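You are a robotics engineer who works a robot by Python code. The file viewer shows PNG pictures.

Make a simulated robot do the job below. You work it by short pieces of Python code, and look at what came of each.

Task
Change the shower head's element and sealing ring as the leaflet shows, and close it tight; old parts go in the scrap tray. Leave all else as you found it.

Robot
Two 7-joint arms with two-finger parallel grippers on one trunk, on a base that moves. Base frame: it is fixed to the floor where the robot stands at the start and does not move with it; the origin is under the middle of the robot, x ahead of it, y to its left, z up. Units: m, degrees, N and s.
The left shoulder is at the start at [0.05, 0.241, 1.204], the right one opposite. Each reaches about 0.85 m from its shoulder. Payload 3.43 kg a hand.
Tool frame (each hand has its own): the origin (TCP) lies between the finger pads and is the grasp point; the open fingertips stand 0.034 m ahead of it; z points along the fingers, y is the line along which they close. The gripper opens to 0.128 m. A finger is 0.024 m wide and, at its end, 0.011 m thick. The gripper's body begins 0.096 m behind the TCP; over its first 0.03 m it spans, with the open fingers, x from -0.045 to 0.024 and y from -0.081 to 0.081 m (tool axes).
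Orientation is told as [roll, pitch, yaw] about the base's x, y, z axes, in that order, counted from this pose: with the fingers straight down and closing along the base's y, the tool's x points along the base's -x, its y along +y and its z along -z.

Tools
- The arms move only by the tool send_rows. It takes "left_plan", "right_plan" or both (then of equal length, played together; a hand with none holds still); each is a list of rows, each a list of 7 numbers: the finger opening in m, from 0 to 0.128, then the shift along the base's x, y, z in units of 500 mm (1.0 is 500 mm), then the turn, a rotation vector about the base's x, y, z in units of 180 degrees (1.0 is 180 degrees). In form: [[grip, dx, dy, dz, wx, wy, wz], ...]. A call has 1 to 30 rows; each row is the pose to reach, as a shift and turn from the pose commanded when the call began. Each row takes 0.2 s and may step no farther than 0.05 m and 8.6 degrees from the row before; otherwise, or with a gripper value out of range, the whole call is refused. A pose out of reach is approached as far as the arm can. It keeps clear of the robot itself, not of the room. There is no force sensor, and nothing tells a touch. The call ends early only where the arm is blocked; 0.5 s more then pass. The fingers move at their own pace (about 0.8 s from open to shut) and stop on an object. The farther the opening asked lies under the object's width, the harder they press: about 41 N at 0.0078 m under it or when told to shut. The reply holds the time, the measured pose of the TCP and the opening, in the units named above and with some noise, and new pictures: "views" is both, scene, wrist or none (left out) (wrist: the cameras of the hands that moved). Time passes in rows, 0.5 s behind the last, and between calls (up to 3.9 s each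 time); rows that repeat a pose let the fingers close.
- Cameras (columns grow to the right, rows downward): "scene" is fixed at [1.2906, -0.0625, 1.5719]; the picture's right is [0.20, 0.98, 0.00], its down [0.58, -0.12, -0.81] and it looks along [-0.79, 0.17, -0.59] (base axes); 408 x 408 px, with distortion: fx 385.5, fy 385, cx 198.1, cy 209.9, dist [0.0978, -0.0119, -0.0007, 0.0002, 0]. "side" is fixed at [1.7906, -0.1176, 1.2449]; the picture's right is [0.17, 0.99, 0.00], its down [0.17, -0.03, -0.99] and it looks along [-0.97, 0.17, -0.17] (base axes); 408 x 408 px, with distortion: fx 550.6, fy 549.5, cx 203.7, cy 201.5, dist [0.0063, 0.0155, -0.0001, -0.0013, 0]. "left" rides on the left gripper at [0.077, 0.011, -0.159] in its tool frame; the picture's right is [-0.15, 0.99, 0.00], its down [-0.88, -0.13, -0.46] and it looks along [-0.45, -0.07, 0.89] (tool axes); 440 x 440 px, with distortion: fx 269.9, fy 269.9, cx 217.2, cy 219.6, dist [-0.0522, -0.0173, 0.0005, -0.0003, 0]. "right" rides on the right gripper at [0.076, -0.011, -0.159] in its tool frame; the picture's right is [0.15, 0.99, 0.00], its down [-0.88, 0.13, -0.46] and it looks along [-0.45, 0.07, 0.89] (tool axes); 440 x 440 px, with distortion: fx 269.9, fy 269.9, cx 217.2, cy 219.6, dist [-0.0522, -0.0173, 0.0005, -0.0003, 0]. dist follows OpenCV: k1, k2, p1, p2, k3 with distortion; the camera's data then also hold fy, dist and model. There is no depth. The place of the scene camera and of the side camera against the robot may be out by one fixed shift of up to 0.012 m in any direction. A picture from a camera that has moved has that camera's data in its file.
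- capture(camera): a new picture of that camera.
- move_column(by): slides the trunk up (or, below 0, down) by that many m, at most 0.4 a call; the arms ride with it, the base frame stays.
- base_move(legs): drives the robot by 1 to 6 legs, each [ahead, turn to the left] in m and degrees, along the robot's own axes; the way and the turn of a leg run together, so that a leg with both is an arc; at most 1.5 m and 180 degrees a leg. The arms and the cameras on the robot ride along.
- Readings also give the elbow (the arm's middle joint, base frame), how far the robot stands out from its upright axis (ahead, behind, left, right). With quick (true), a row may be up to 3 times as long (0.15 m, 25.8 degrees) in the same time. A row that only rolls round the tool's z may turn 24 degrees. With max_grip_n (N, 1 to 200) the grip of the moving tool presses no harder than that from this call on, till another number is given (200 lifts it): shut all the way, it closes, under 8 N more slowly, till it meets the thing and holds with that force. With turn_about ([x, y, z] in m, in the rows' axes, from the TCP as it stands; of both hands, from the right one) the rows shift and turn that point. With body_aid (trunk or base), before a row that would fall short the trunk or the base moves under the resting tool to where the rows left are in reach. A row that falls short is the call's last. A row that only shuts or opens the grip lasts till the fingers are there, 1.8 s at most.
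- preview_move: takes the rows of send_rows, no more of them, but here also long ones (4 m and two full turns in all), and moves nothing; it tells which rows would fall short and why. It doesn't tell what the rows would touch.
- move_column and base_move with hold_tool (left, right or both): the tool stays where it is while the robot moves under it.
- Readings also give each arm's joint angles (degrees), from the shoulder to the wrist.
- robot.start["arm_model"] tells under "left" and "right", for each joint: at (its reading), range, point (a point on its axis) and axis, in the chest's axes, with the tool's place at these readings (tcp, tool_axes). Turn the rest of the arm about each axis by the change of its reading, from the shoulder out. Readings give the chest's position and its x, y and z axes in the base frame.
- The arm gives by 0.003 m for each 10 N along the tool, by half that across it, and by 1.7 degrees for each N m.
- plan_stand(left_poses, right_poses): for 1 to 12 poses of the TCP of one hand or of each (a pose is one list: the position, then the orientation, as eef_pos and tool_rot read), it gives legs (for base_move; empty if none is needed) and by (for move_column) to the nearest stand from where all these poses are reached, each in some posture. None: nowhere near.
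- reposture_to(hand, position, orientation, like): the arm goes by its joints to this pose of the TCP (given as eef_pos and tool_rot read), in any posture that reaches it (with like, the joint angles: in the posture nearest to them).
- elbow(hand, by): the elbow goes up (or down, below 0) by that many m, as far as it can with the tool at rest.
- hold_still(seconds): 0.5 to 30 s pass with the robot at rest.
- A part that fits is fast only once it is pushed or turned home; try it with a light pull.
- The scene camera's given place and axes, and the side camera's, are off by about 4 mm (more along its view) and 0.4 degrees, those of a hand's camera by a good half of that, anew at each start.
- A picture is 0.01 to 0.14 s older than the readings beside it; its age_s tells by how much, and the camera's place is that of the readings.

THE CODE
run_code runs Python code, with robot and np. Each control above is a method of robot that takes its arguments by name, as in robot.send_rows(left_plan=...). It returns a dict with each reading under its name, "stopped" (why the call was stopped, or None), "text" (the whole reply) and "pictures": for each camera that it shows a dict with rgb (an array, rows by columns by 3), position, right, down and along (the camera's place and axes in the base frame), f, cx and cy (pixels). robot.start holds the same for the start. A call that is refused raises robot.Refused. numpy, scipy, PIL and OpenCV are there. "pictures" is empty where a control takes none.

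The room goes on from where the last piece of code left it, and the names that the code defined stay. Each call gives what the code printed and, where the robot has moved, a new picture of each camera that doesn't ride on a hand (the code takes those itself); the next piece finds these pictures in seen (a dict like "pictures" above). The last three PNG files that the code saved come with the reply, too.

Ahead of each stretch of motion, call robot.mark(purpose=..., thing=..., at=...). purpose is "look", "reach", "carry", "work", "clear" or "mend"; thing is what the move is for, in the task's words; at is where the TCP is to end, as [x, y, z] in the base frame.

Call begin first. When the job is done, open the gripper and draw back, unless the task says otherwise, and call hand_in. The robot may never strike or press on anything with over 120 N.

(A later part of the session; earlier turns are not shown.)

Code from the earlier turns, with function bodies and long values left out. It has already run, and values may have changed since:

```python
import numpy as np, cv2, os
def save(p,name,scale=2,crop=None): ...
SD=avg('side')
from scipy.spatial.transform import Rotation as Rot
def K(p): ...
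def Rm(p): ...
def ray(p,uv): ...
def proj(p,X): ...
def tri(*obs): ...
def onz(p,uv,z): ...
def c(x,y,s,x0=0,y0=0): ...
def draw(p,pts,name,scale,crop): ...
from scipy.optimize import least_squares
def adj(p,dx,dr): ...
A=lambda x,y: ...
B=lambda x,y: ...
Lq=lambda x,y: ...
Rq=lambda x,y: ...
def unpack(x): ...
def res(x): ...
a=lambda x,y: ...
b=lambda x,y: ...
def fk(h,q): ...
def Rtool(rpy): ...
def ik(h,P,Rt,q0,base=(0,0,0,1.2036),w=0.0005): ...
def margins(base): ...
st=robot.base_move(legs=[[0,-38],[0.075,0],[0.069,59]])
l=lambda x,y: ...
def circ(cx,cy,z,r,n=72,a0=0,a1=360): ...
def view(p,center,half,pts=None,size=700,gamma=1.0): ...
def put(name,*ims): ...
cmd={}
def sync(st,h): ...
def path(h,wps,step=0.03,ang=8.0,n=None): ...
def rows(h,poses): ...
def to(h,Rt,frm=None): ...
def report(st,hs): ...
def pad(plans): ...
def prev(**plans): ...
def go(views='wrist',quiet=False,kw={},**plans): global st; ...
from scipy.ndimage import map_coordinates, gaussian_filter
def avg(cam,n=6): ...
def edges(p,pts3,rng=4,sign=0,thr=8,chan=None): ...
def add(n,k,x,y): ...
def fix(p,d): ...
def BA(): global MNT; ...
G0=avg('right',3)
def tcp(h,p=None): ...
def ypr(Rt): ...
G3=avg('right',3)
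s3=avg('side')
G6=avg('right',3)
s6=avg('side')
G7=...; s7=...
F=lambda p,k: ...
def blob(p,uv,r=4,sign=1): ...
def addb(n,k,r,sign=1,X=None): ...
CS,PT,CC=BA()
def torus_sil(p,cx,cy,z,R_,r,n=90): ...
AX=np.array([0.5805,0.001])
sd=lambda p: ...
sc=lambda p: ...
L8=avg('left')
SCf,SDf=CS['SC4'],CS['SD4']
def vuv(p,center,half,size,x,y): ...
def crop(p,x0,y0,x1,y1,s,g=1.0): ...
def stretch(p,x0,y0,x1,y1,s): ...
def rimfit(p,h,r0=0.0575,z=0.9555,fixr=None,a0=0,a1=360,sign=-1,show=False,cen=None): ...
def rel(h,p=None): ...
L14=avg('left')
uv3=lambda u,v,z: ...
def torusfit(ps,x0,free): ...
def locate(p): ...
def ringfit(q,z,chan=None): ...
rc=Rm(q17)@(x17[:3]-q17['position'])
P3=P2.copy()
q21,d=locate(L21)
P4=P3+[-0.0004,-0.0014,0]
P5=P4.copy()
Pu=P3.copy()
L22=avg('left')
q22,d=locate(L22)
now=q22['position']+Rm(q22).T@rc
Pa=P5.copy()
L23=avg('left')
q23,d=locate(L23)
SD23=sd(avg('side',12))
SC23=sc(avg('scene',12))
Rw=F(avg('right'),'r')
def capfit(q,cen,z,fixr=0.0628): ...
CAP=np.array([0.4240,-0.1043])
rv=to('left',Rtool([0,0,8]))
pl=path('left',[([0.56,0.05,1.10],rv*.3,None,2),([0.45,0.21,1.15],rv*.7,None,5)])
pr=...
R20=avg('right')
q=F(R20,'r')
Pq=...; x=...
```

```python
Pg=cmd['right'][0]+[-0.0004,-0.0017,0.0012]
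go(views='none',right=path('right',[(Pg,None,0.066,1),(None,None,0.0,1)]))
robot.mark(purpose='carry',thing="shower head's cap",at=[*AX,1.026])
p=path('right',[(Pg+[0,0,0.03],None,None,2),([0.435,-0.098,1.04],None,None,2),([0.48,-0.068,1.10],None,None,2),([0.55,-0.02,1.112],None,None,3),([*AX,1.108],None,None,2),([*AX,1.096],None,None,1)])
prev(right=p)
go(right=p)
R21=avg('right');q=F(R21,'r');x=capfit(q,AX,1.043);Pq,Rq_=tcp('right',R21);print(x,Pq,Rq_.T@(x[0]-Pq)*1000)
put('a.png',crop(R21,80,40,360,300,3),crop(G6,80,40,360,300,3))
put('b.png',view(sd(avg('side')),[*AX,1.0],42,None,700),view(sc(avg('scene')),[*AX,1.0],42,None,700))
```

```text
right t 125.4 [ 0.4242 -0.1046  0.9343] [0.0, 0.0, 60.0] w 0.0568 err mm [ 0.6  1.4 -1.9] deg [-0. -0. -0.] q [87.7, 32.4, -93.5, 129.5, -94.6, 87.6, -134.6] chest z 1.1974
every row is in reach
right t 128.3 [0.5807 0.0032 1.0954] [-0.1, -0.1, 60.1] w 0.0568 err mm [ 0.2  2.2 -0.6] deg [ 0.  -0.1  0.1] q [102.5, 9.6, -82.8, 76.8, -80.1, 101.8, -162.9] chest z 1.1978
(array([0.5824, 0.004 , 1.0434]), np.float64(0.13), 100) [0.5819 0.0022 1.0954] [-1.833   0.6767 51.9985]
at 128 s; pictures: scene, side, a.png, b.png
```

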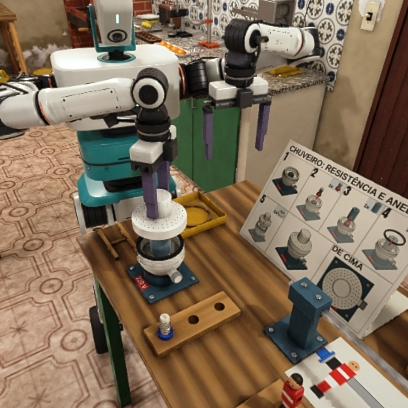

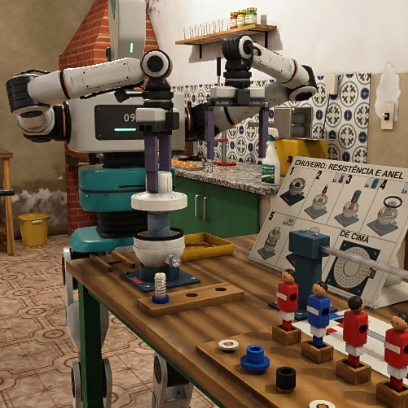

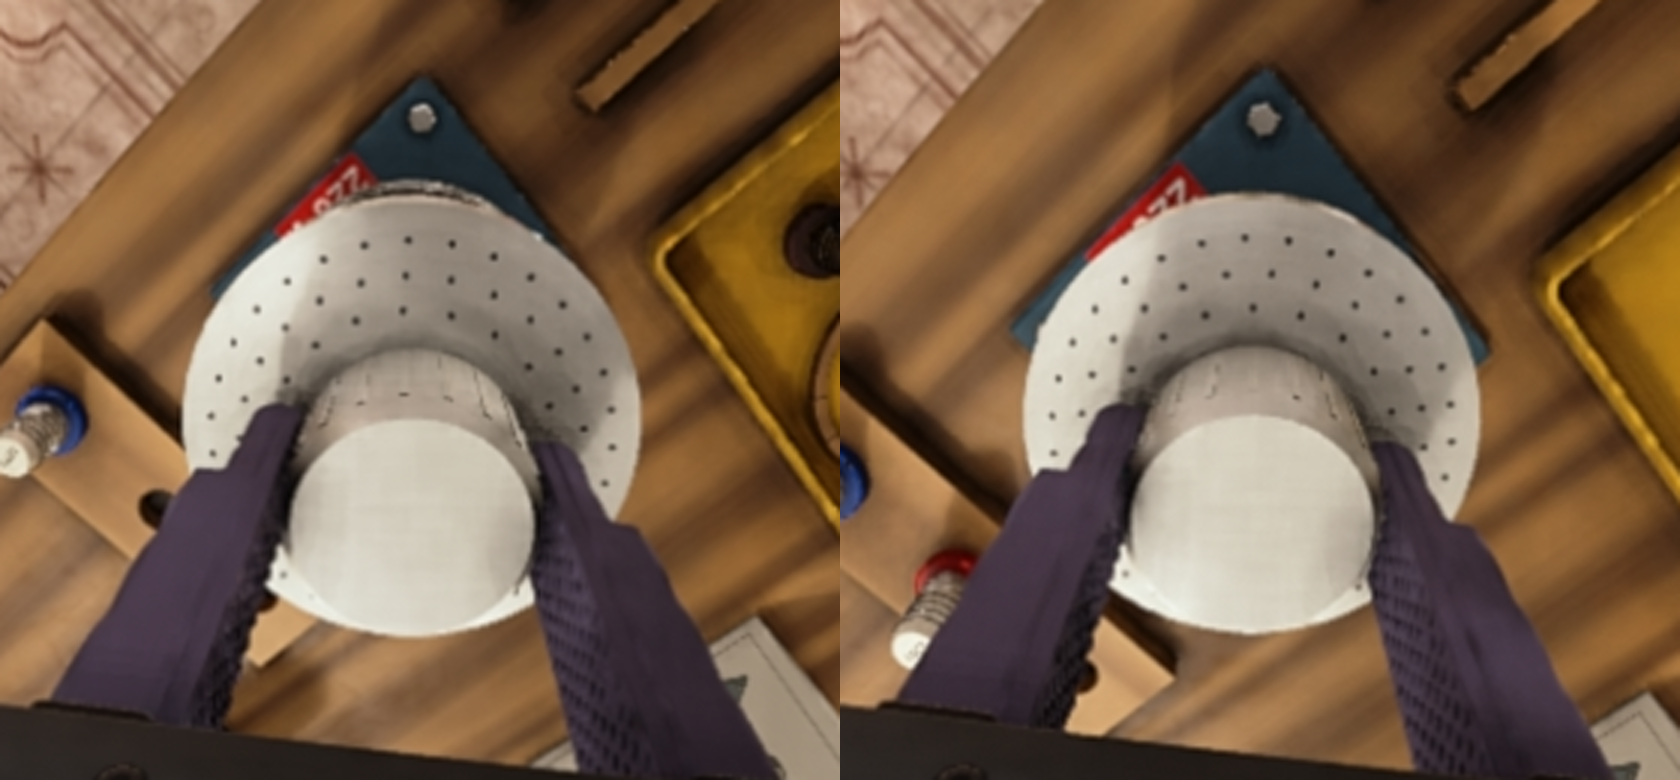

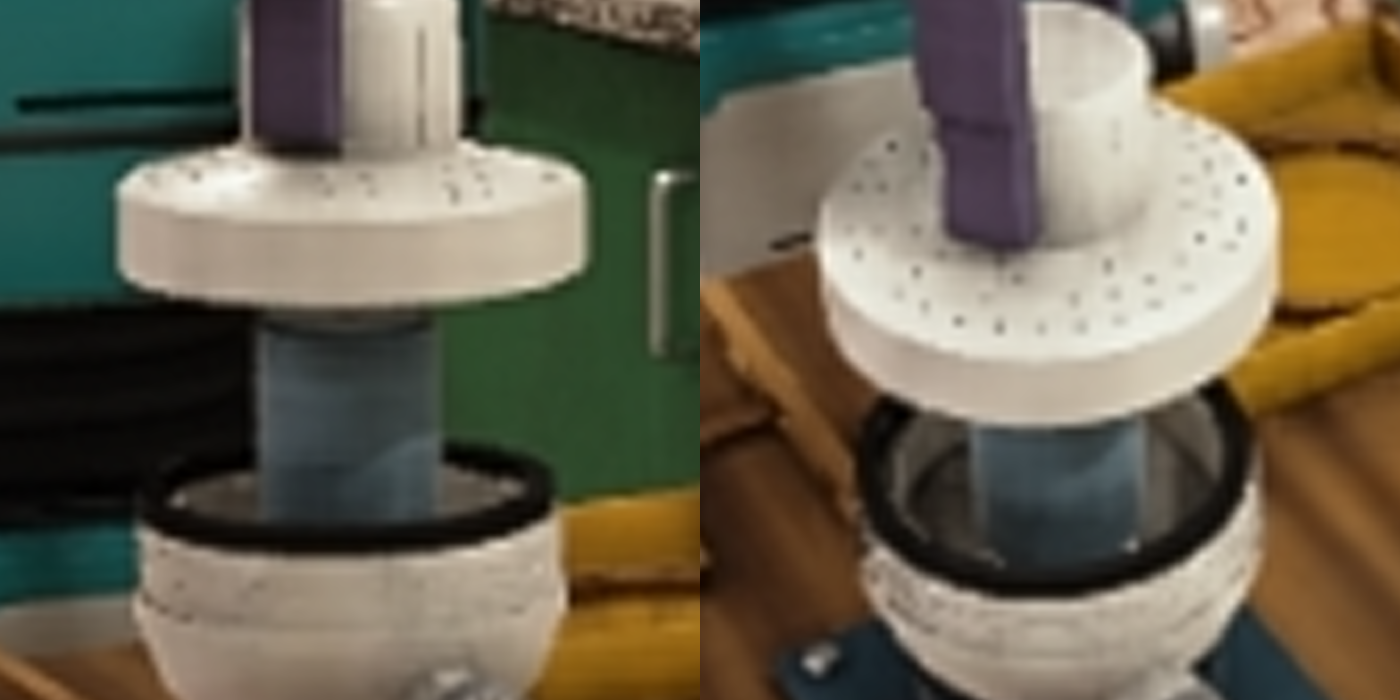

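```python
def capoff(p):
    q=F(p,'r');Pq=tcp('right',p)[0];x=capfit(q,Pq[:2],Pq[2]-0.052)[0]
    s=onz(q,blob(q,proj(q,PT['s1'])[0],8,1),PT['s1'][2]);return (x[:2]-s[:2])*1000,x[2]
ref,zr=capoff(G6);print(ref,zr,capoff(G3),(AX-PT['s1'][:2])*1000)
d,z=capoff(R21);print(d-ref,z)
P=cmd['right'][0].copy();P[:2]-=(d-ref)/1000*0.7;P[2]=1.067
go(right=path('right',[(P,None,None,2)]))
R22=avg('right');d,z=capoff(R22);print(d-ref,z)
put('b.png',view(sd(avg('side')),[*AX,1.0],42,None,700),view(sc(avg('scene')),[*AX,1.0],42,None,700))
```

```text
[33.9283 74.4617] 0.972081728072451 (array([33.9462, 74.0864]), np.float64(0.9690737919001994)) [34.0353 74.2709]
[0.5335 2.1651] 1.0434686026394364
right t 129.1 [0.5792 0.0008 1.0674] [-0.1, 0.0, 60.0] w 0.0568 err mm [-0.9  1.3  0.4] deg [-0.1 -0.1 -0. ] q [99.8, 10.7, -84.2, 79.5, -82.0, 99.2, -161.9] chest z 1.1978
[-0.3792  0.8352] 1.0164360779938273
at 129 s; pictures: scene, side, b.png
```

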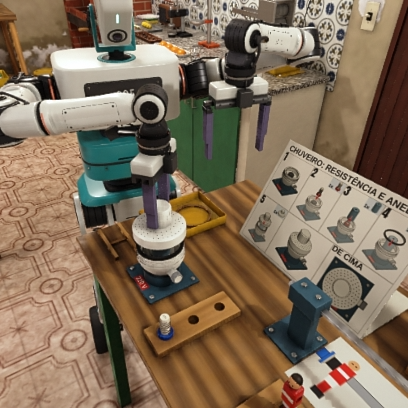

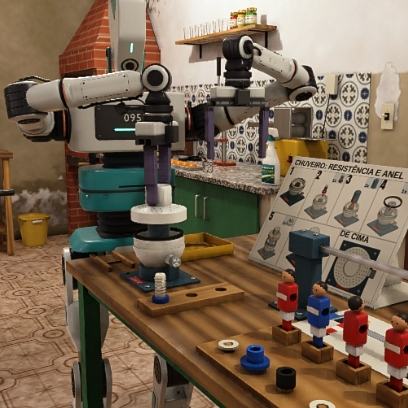

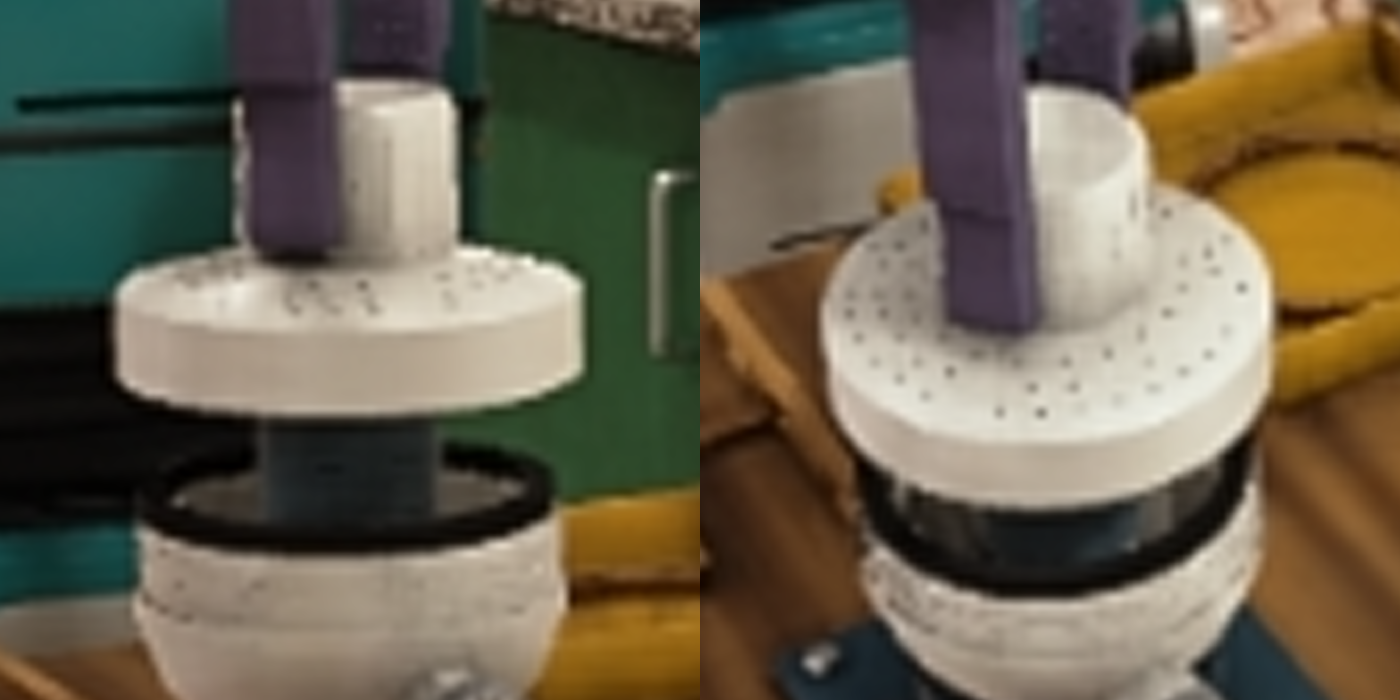

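```python
P=cmd['right'][0].copy();P[:2]+=[0.0003,-0.0009];P[2]=1.042
go(right=path('right',[(P,None,None,3)]))
R23=avg('right');d,z=capoff(R23);print(d-ref,z)
SDa_=sd(avg('side'))
e=d-ref-np.array([0,-0.4])
if abs(z-0.9905)<0.003 and np.linalg.norm(e)<1.5:
    P=P.copy();P[:2]-=e/1000*0.7;P[2]=1.0235
    go(right=path('right',[(P,None,None,4)]))
    R24=avg('right');d,z=capoff(R24);print(d-ref,z)
put('b.png',view(SDa_,[*AX,0.97],40,None,700),view(sd(avg('side')),[*AX,0.97],40,None,700))
put('c.png',view(sd(s6),[*AX,0.97],40,None,700),view(sd(s7),[*AX,0.97],40,None,700))
```

```text
right t 130.2 [ 0.5791 -0.001   1.0426] [-0.1, 0.0, 60.0] w 0.0568 err mm [-1.3  0.4  0.6] deg [-0.1 -0.1 -0. ] q [97.5, 11.5, -85.5, 81.2, -83.8, 97.0, -161.4] chest z 1.1978
[-0.2146 -0.8796] 0.9908265749134422
right t 131.3 [0.5808 0.0008 1.0246] [-0.1, 0.0, 60.1] w 0.0565 err mm [0.2 1.9 1.1] deg [-0.  -0.1  0.1] q [95.8, 11.6, -86.6, 81.8, -85.1, 95.4, -161.3] chest z 1.1978
[ 0.2951 -0.122 ] 0.9726629626574005
at 131 s; pictures: scene, side, b.png, c.png
```

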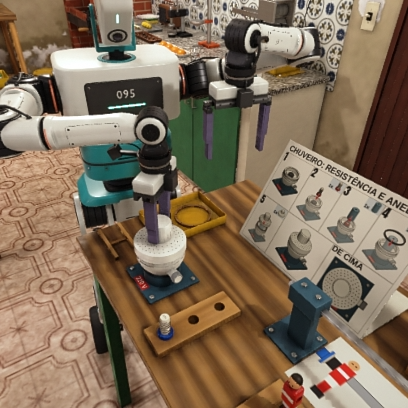

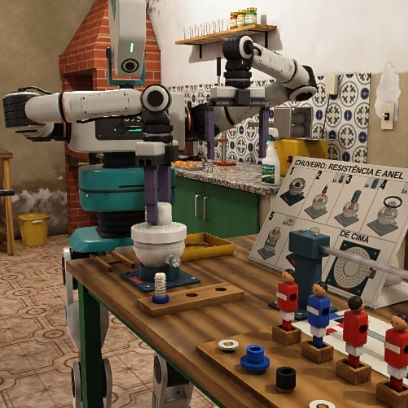

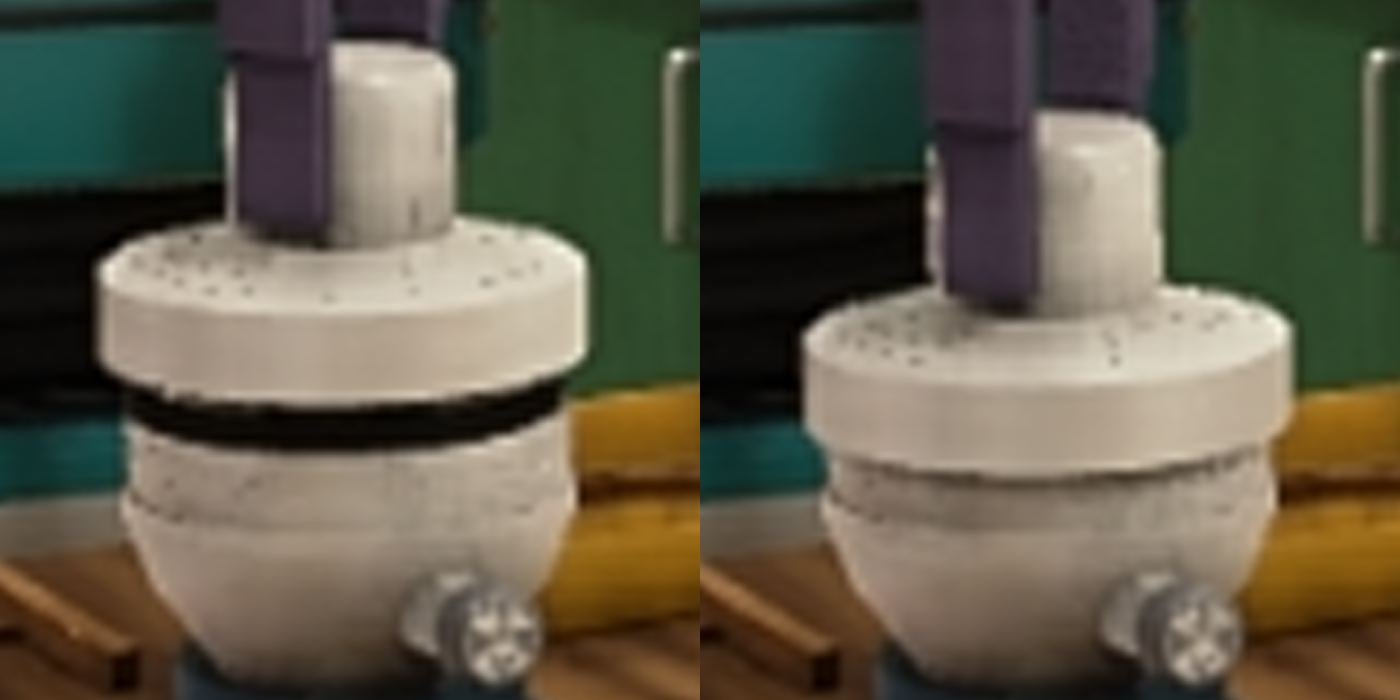

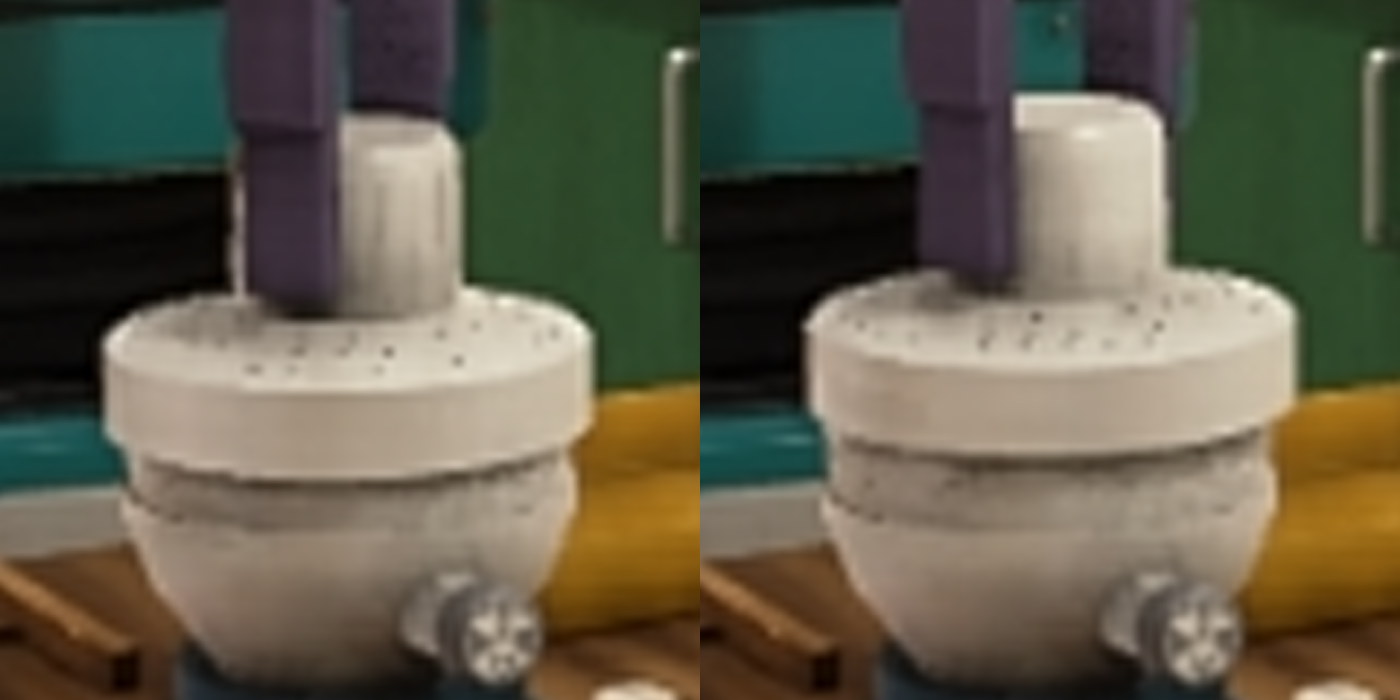

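```python
robot.mark(purpose='work',thing="shower head's cap",at=[*AX,1.017])
P=np.array([0.5807,0.0003,1.0195])
go(right=path('right',[(P,[0,0,-64],None,8),(None,[0,0,-246],None,16)]))
R25=avg('right');q=F(R25,'r');Pq,Rq_=tcp('right',R25);x=capfit(q,AX,Pq[2]-0.052);print(x,Pq,Rq_.T@(x[0]-Pq)*1000)
put('a.png',crop(R24,110,80,330,290,3),crop(R25,110,80,330,290,3))
put('b.png',view(sd(s3),[*AX,0.97],40,None,700),view(sd(avg('side')),[*AX,0.97],40,None,700))
```

```text
right t 136.5 [0.5799 0.0004 1.0208] [-0.1, 0.0, 109.9] w 0.0565 err mm [-0.8  0.1  1.3] deg [ 0.  -0.1 -0.1] q [106.8, 10.7, -102.2, 81.6, -72.3, 83.8, 146.5] chest z 1.1981
(array([0.5804, 0.0022, 0.9695]), np.float64(0.1), 99) [0.5817 0.0007 1.0215] [-1.9103  0.7513 52.0191]
at 137 s; pictures: scene, side, a.png, b.png
```

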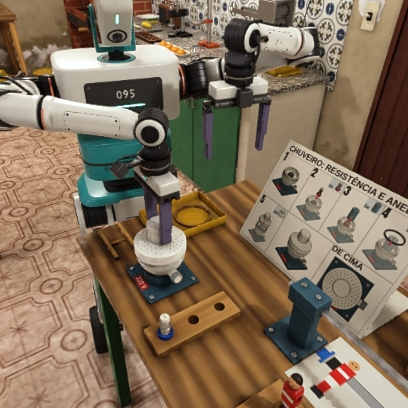

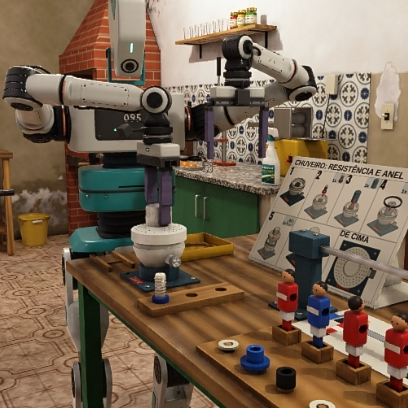

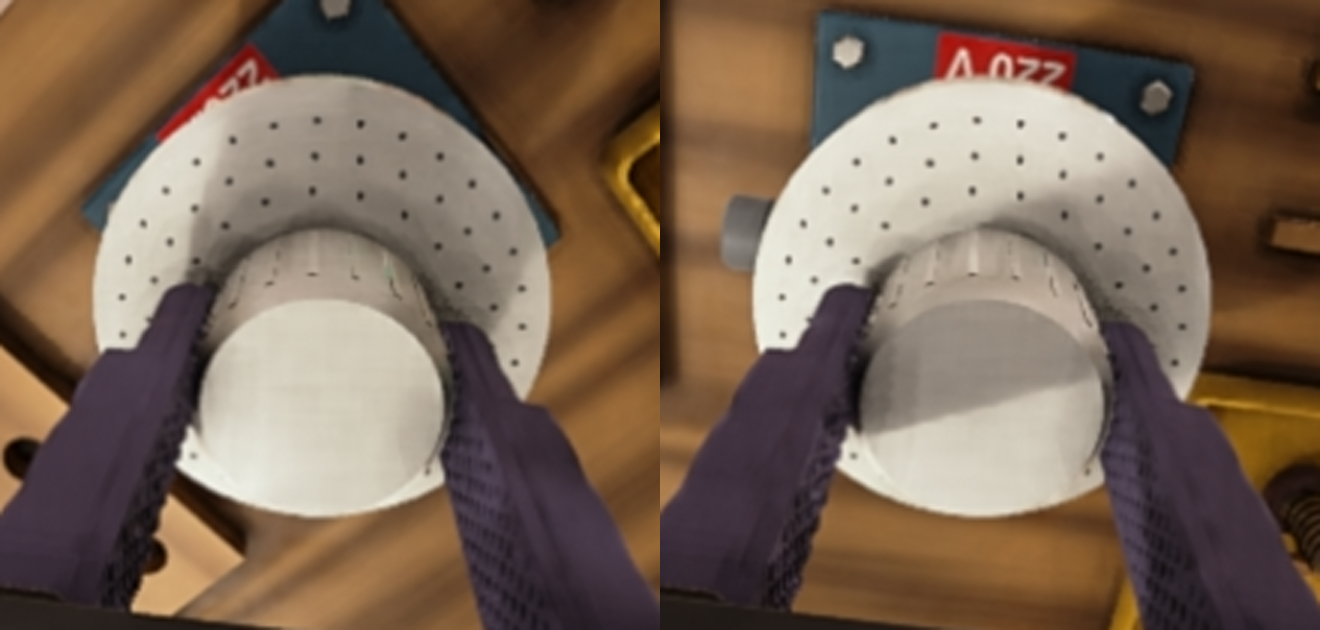

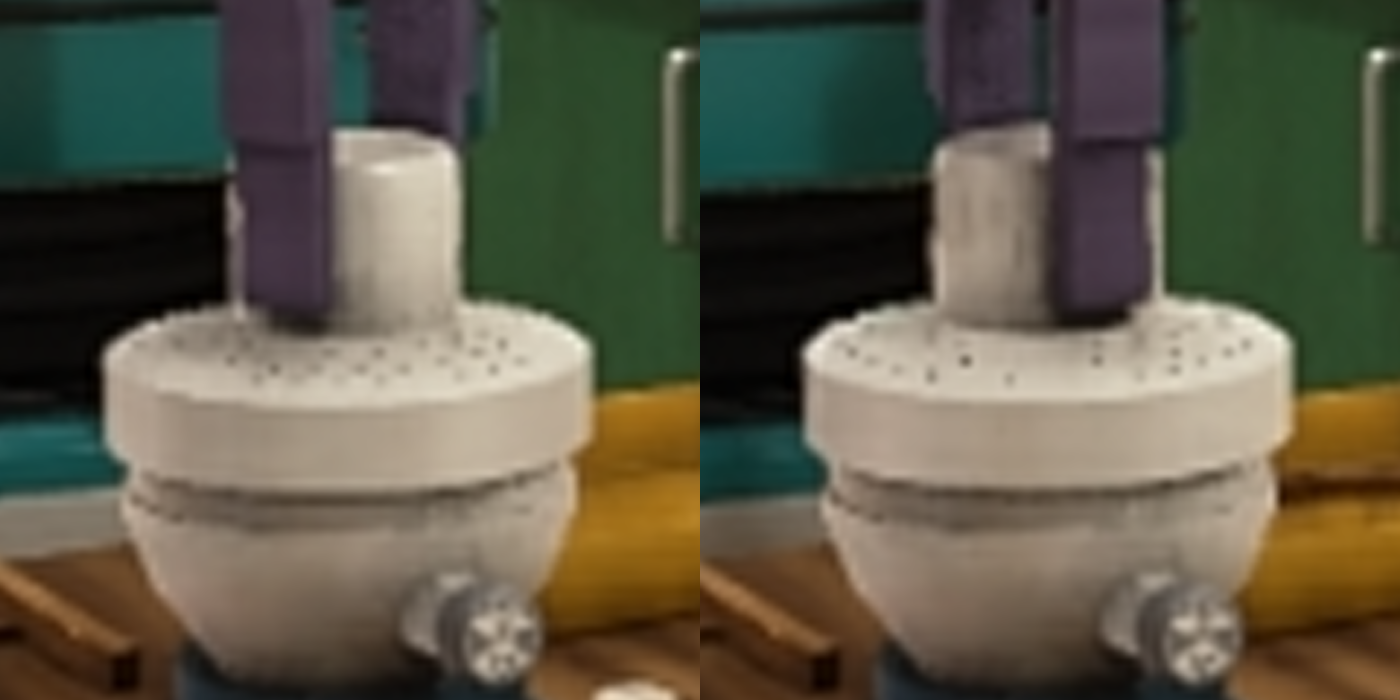

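```python
P=np.array([0.5805,0.0006,1.0205])
go(views='none',right=path('right',[(P,None,0.0,1),(None,None,0.082,1),(None,[0,0,312],None,14),(None,None,0.0,1)]))
R26=avg('right')
if 0.05<st['right_width']<0.062:
    P=P.copy();P[2]=1.0165
    go(right=path('right',[(P,[0,0,-48],None,6),(None,[0,0,-232],None,16)]))
R27=avg('right');q=F(R27,'r');Pq,Rq_=tcp('right',R27);x=capfit(q,AX,Pq[2]-0.052);print(x,Pq,Rq_.T@(x[0]-Pq)*1000)
put('a.png',crop(R26,110,80,330,290,3),crop(R27,110,80,330,290,3))
put('b.png',view(sd(SD),[*AX,0.97],40,None,700),view(sd(avg('side')),[*AX,0.97],40,None,700))
```

```text
right t 141.5 [0.5806 0.0016 1.0205] [0.2, -0.1, 61.9] w 0.0565 err mm [0.1 1.  0. ] deg [ 0.2  0.1 -0.1] q [95.0, 11.7, -86.5, 81.8, -85.6, 95.0, -163.4] chest z 1.1999
right t 146.3 [0.58   0.0009 1.0175] [0.3, -0.1, 142.1] w 0.0565 err mm [-0.5  0.3  1. ] deg [-0.2  0.3  0.1] q [104.2, 11.0, -98.8, 81.4, -75.1, 86.3, 114.9] chest z 1.196
(array([0.5801, 0.0019, 0.9676]), np.float64(0.12), 99) [0.5813 0.0018 1.0192] [-1.0454  0.5351 51.6337]
at 146 s; pictures: scene, side, a.png, b.png
```

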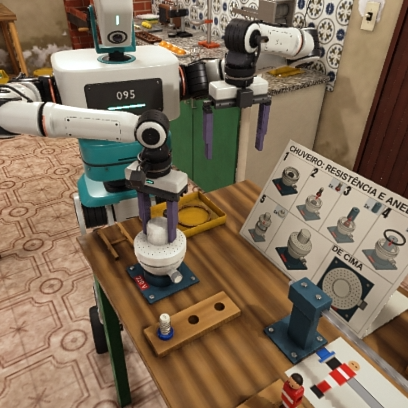

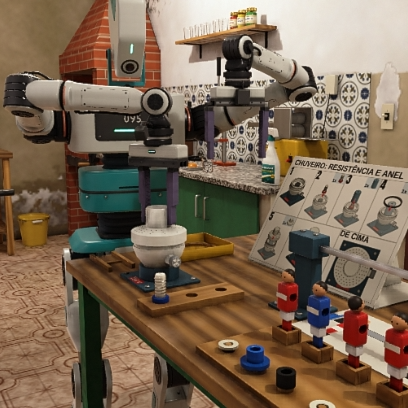

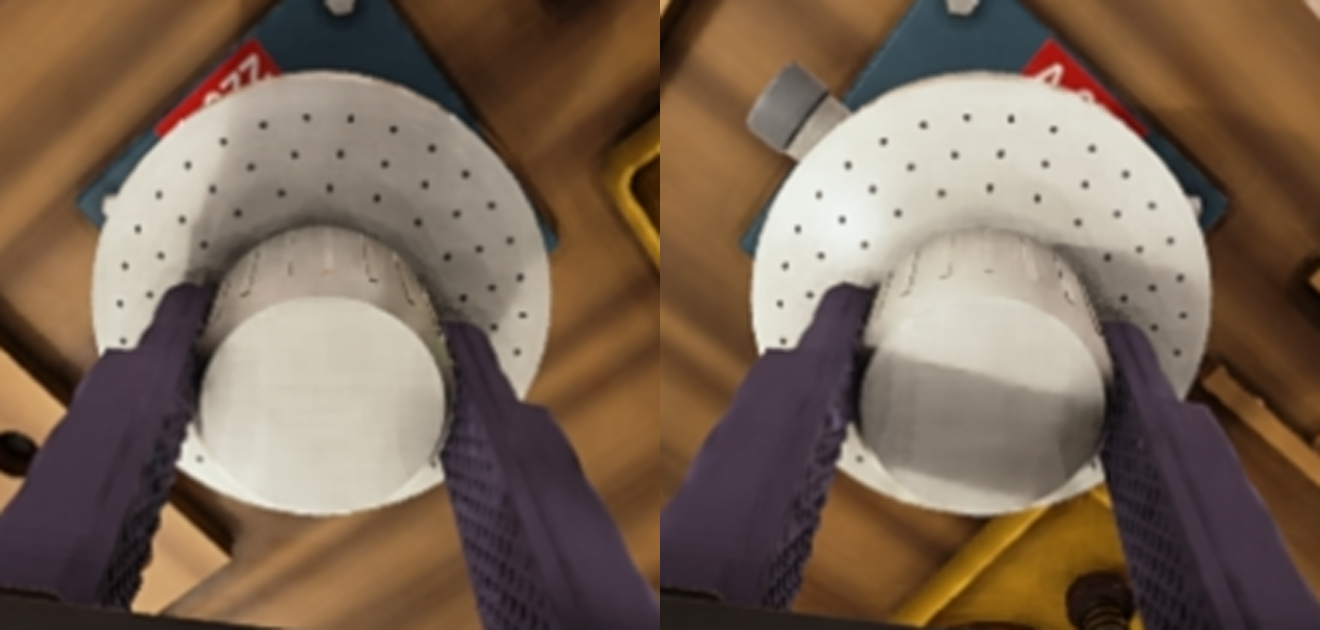

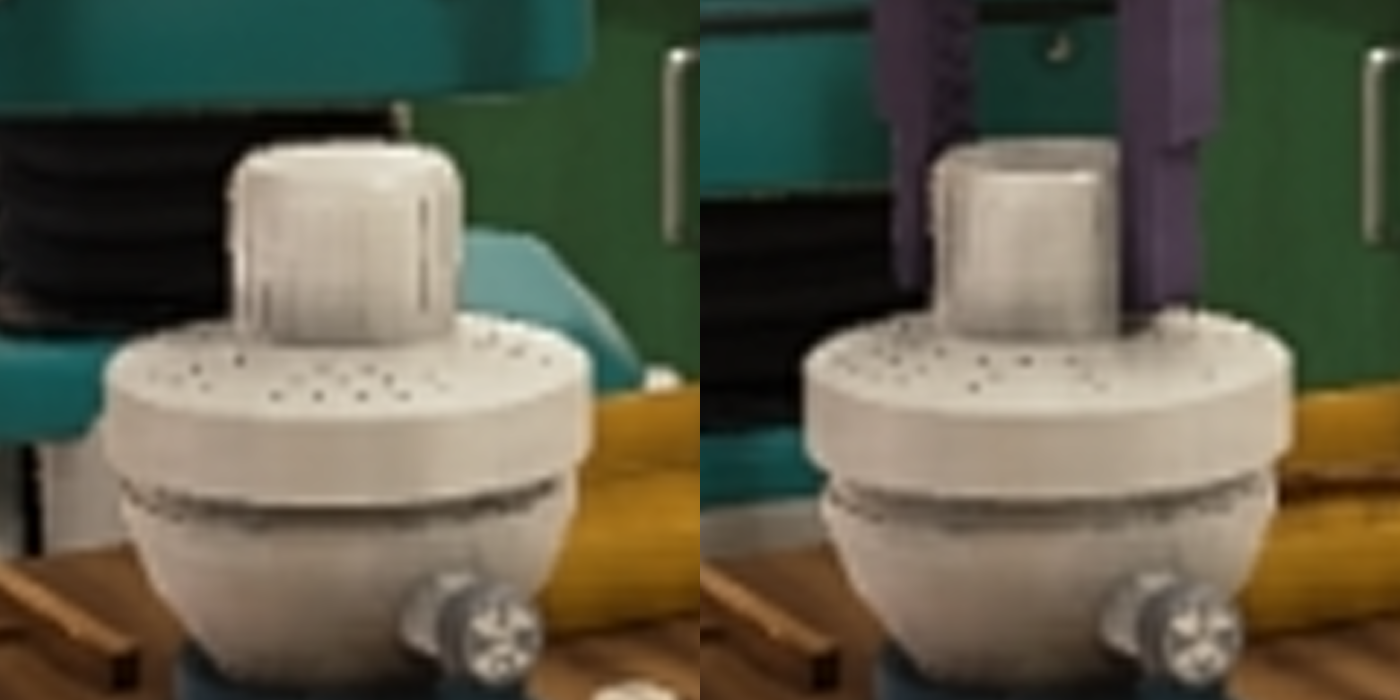

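```python
def slip(pa,pb):
    # turn of the cap in the hand between two pictures, from its holes
    def polar(p):
        q=F(p,'r');Pq,Rq_=tcp('right',p);x=capfit(q,AX,Pq[2]-0.052)[0];g=p['rgb'].astype(float).mean(2);g=gaussian_filter(g,3)-g
        an=np.radians(np.arange(-75,75,0.25));out=[]
        for r in np.arange(0.036,0.056,0.0005):
            X=x+np.outer(r*np.cos(an),Rq_[:,0])+np.outer(r*np.sin(an),Rq_[:,1])+[0,0,0.002];uv=proj(q,X);out.append(map_coordinates(g,[uv[:,1],uv[:,0]],order=1))
        return np.clip(np.array(out),0,None)
    A_,B_=polar(pa),polar(pb);sh=np.arange(-160,161);cc=[(A_[:,160:-160]*np.roll(B_,-s,1)[:,160:-160]).sum() for s in sh];return sh[np.argmax(cc)]*0.25
print(slip(R26,R27))
P=cmd['right'][0].copy();P[2]=1.016
go(right=path('right',[(P,[0,0,-48],None,8)]))
R28=avg('right');print('slip',slip(R27,R28),ypr(tcp('right',R28)[1]))
put('a.png',crop(R27,110,80,330,290,3),crop(R28,110,80,330,290,3))
put('b.png',view(sd(SD),[*AX,0.97],40,None,700),view(sd(avg('side')),[*AX,0.97],40,None,700))
```

```text
0.0
right t 148.3 [0.5812 0.0007 1.0169] [0.2, -0.1, 93.9] w 0.0565 err mm [0.7 0.1 0.9] deg [ 0.1  0.2 -0.1] q [107.1, 10.5, -103.2, 81.6, -71.6, 83.0, 162.4] chest z 1.1965
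slip 0.0 [ 0.19  0.07 93.78]
at 148 s; pictures: scene, side, a.png, b.png
```

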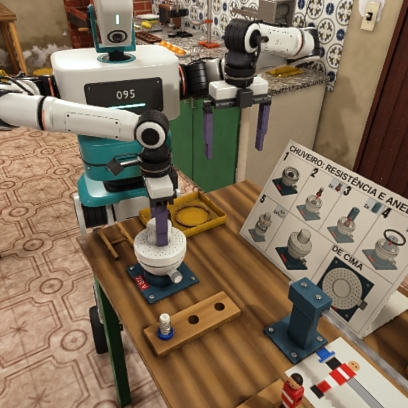

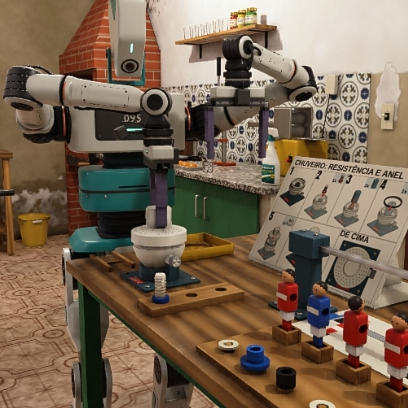

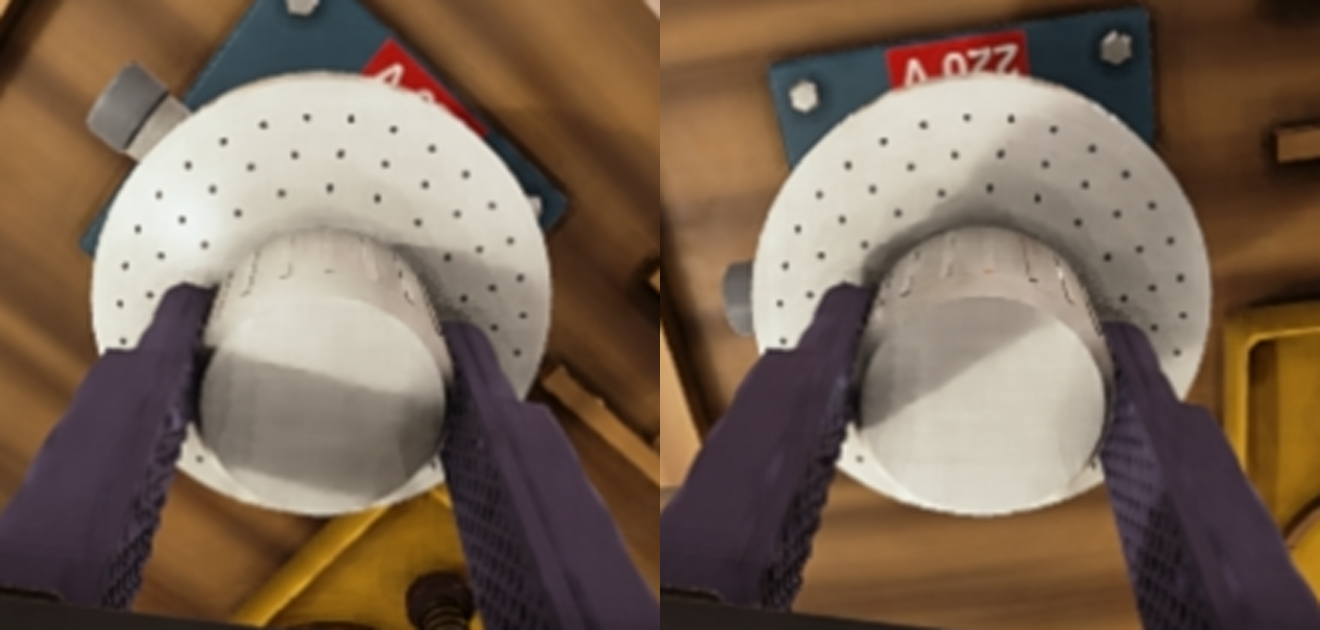

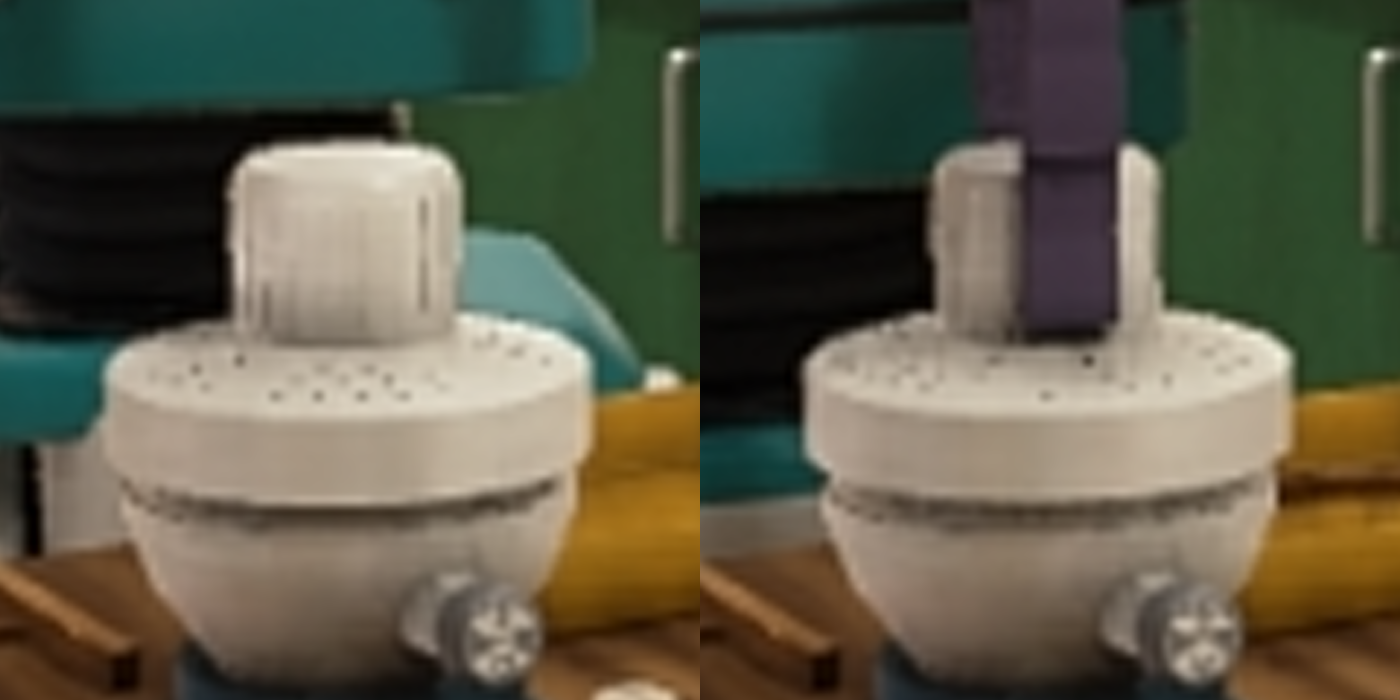

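```python
P=np.array([0.5805,0.0006,1.0165])
go(views='none',right=path('right',[(P,None,0.0,1),(None,None,0.08,1),(None,[0,0,154],None,7),(None,None,0.0,1)]))
Rp=avg('right',3);R29=Rp;tot=0
P=P.copy();P[2]=1.0152
for i in range(4):
    go(right=path('right',[(P,[0,0,-30],None,5)]))
    Rn=avg('right',3);s=slip(Rp,Rn);e=np.degrees(Rot.from_matrix(Rtool(st['right_tool_rot'])@cmd['right'][1].T).as_rotvec())[2];Rp=Rn
    print('slip',s,'lag',round(e,2))
    if st['stopped'] or abs(s)>2 or e>1.2: break
put('a.png',crop(R29,110,80,330,290,3),crop(Rn,110,80,330,290,3))
put('b.png',view(sd(SD),[*AX,0.97],40,None,700),view(sd(avg('side')),[*AX,0.97],40,None,700))
```

```text
right t 152.4 [0.5801 0.001  1.0167] [0.1, -0.1, -112.1] w 0.0559 err mm [-0.4  0.4  0.2] deg [-0.1 -0.1 -0.1] q [99.4, 11.5, -93.4, 81.7, -80.6, 89.9, 10.3] chest z 1.2014
right t 153.8 [0.5803 0.0009 1.0163] [0.0, -0.1, -142.3] w 0.0559 err mm [-0.2  0.3  1.1] deg [-0.1  0.1 -0.3] q [100.2, 11.4, -94.5, 81.7, -79.7, 89.0, 40.2] chest z 1.2014
slip 0.0 lag -0.3
right t 155.1 [0.5818 0.0015 1.0161] [0.0, -0.2, -172.1] w 0.0559 err mm [1.3 0.9 0.9] deg [-0.   0.2 -0.1] q [101.1, 11.4, -95.8, 81.7, -78.7, 88.0, 69.7] chest z 1.2014
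slip 0.0 lag -0.1
right t 156.5 [0.5818 0.0012 1.0158] [0.1, 0.0, 158.0] w 0.0559 err mm [1.3 0.6 0.6] deg [-0.1  0.   0. ] q [103.8, 11.2, -98.9, 81.7, -75.6, 86.0, 99.3] chest z 1.1962
slip 0.0 lag 0.0
right t 157.8 [ 0.5807 -0.0002  1.015 ] [-0.1, -0.1, 128.3] w 0.0559 err mm [ 0.2 -0.8 -0.2] deg [ 0.1 -0.   0.3] q [105.1, 11.0, -100.7, 81.8, -74.1, 84.6, 128.6] chest z 1.1963
slip 0.0 lag 0.3
at 158 s; pictures: scene, side, a.png, b.png
```

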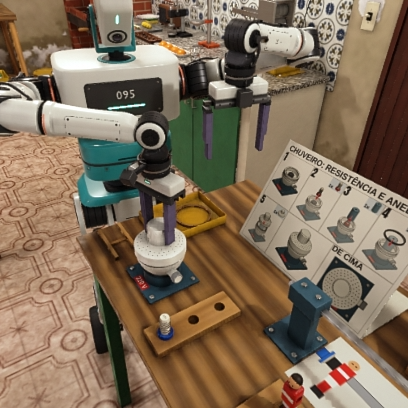

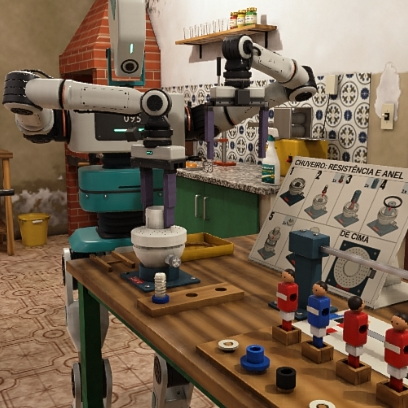

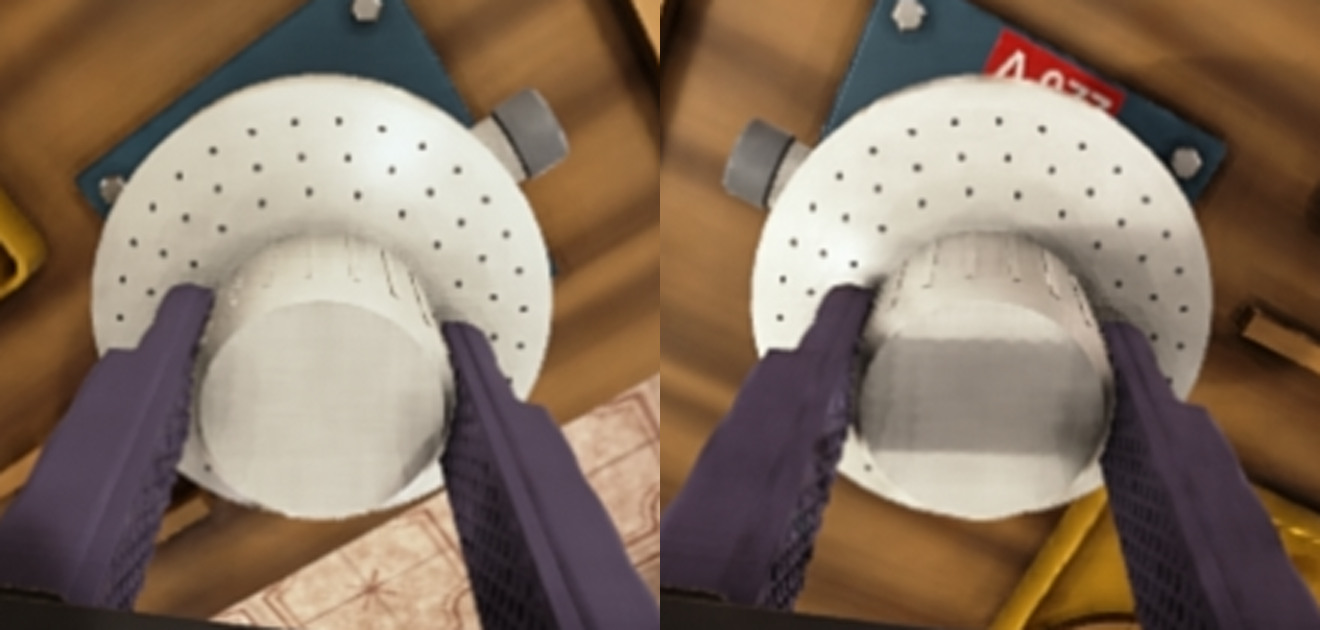

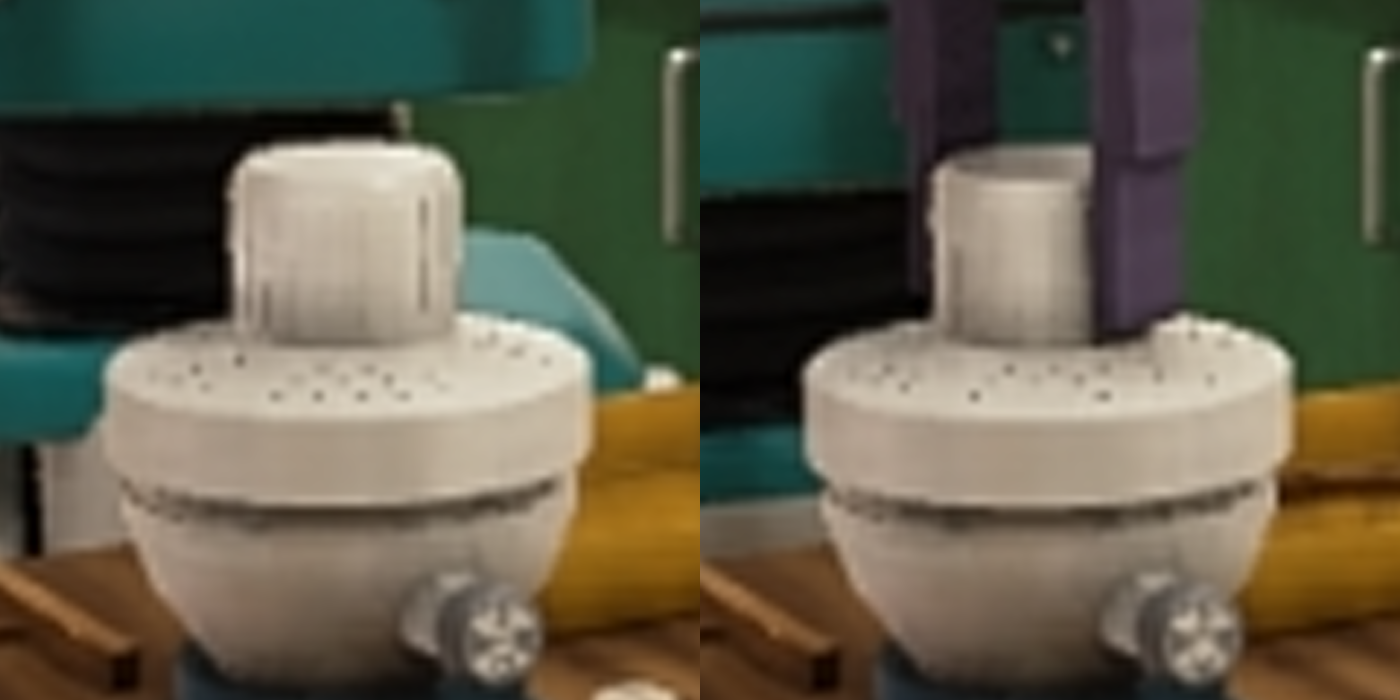

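```python
P[2]=1.0145
for i in range(2):
    go(right=path('right',[(P,[0,0,-17],None,4)]))
    Rn=avg('right',3);s=slip(Rp,Rn);e=np.degrees(Rot.from_matrix(Rtool(st['right_tool_rot'])@cmd['right'][1].T).as_rotvec())[2];Rp=Rn
    print('slip',s,'lag',round(e,2))
    if st['stopped'] or abs(s)>3 or e>2.5: break
put('a.png',crop(R29,110,80,330,290,3),crop(Rn,110,80,330,290,3))
put('b.png',view(sd(SD),[*AX,0.97],40,None,700),view(sd(avg('side')),[*AX,0.97],40,None,700))
```

```text
right t 158.9 [ 0.5806 -0.0002  1.015 ] [-0.1, 0.1, 113.2] w 0.0559 err mm [ 0.1 -0.8  0.5] deg [-0.1 -0.1  2.2] q [105.8, 10.8, -101.7, 81.9, -73.3, 83.9, 143.6] chest z 1.1963
slip 0.0 lag 2.2
right t 160.1 [0.5814 0.0018 1.0137] [-0.1, -0.1, 96.8] w 0.0569 err mm [ 0.9  1.2 -0.8] deg [ 0.1 -0.1  2.8] q [106.6, 10.5, -102.9, 81.7, -72.2, 83.0, 159.6] chest z 1.1964
slip -7.75 lag 2.8
at 160 s; pictures: scene, side, a.png, b.png
```

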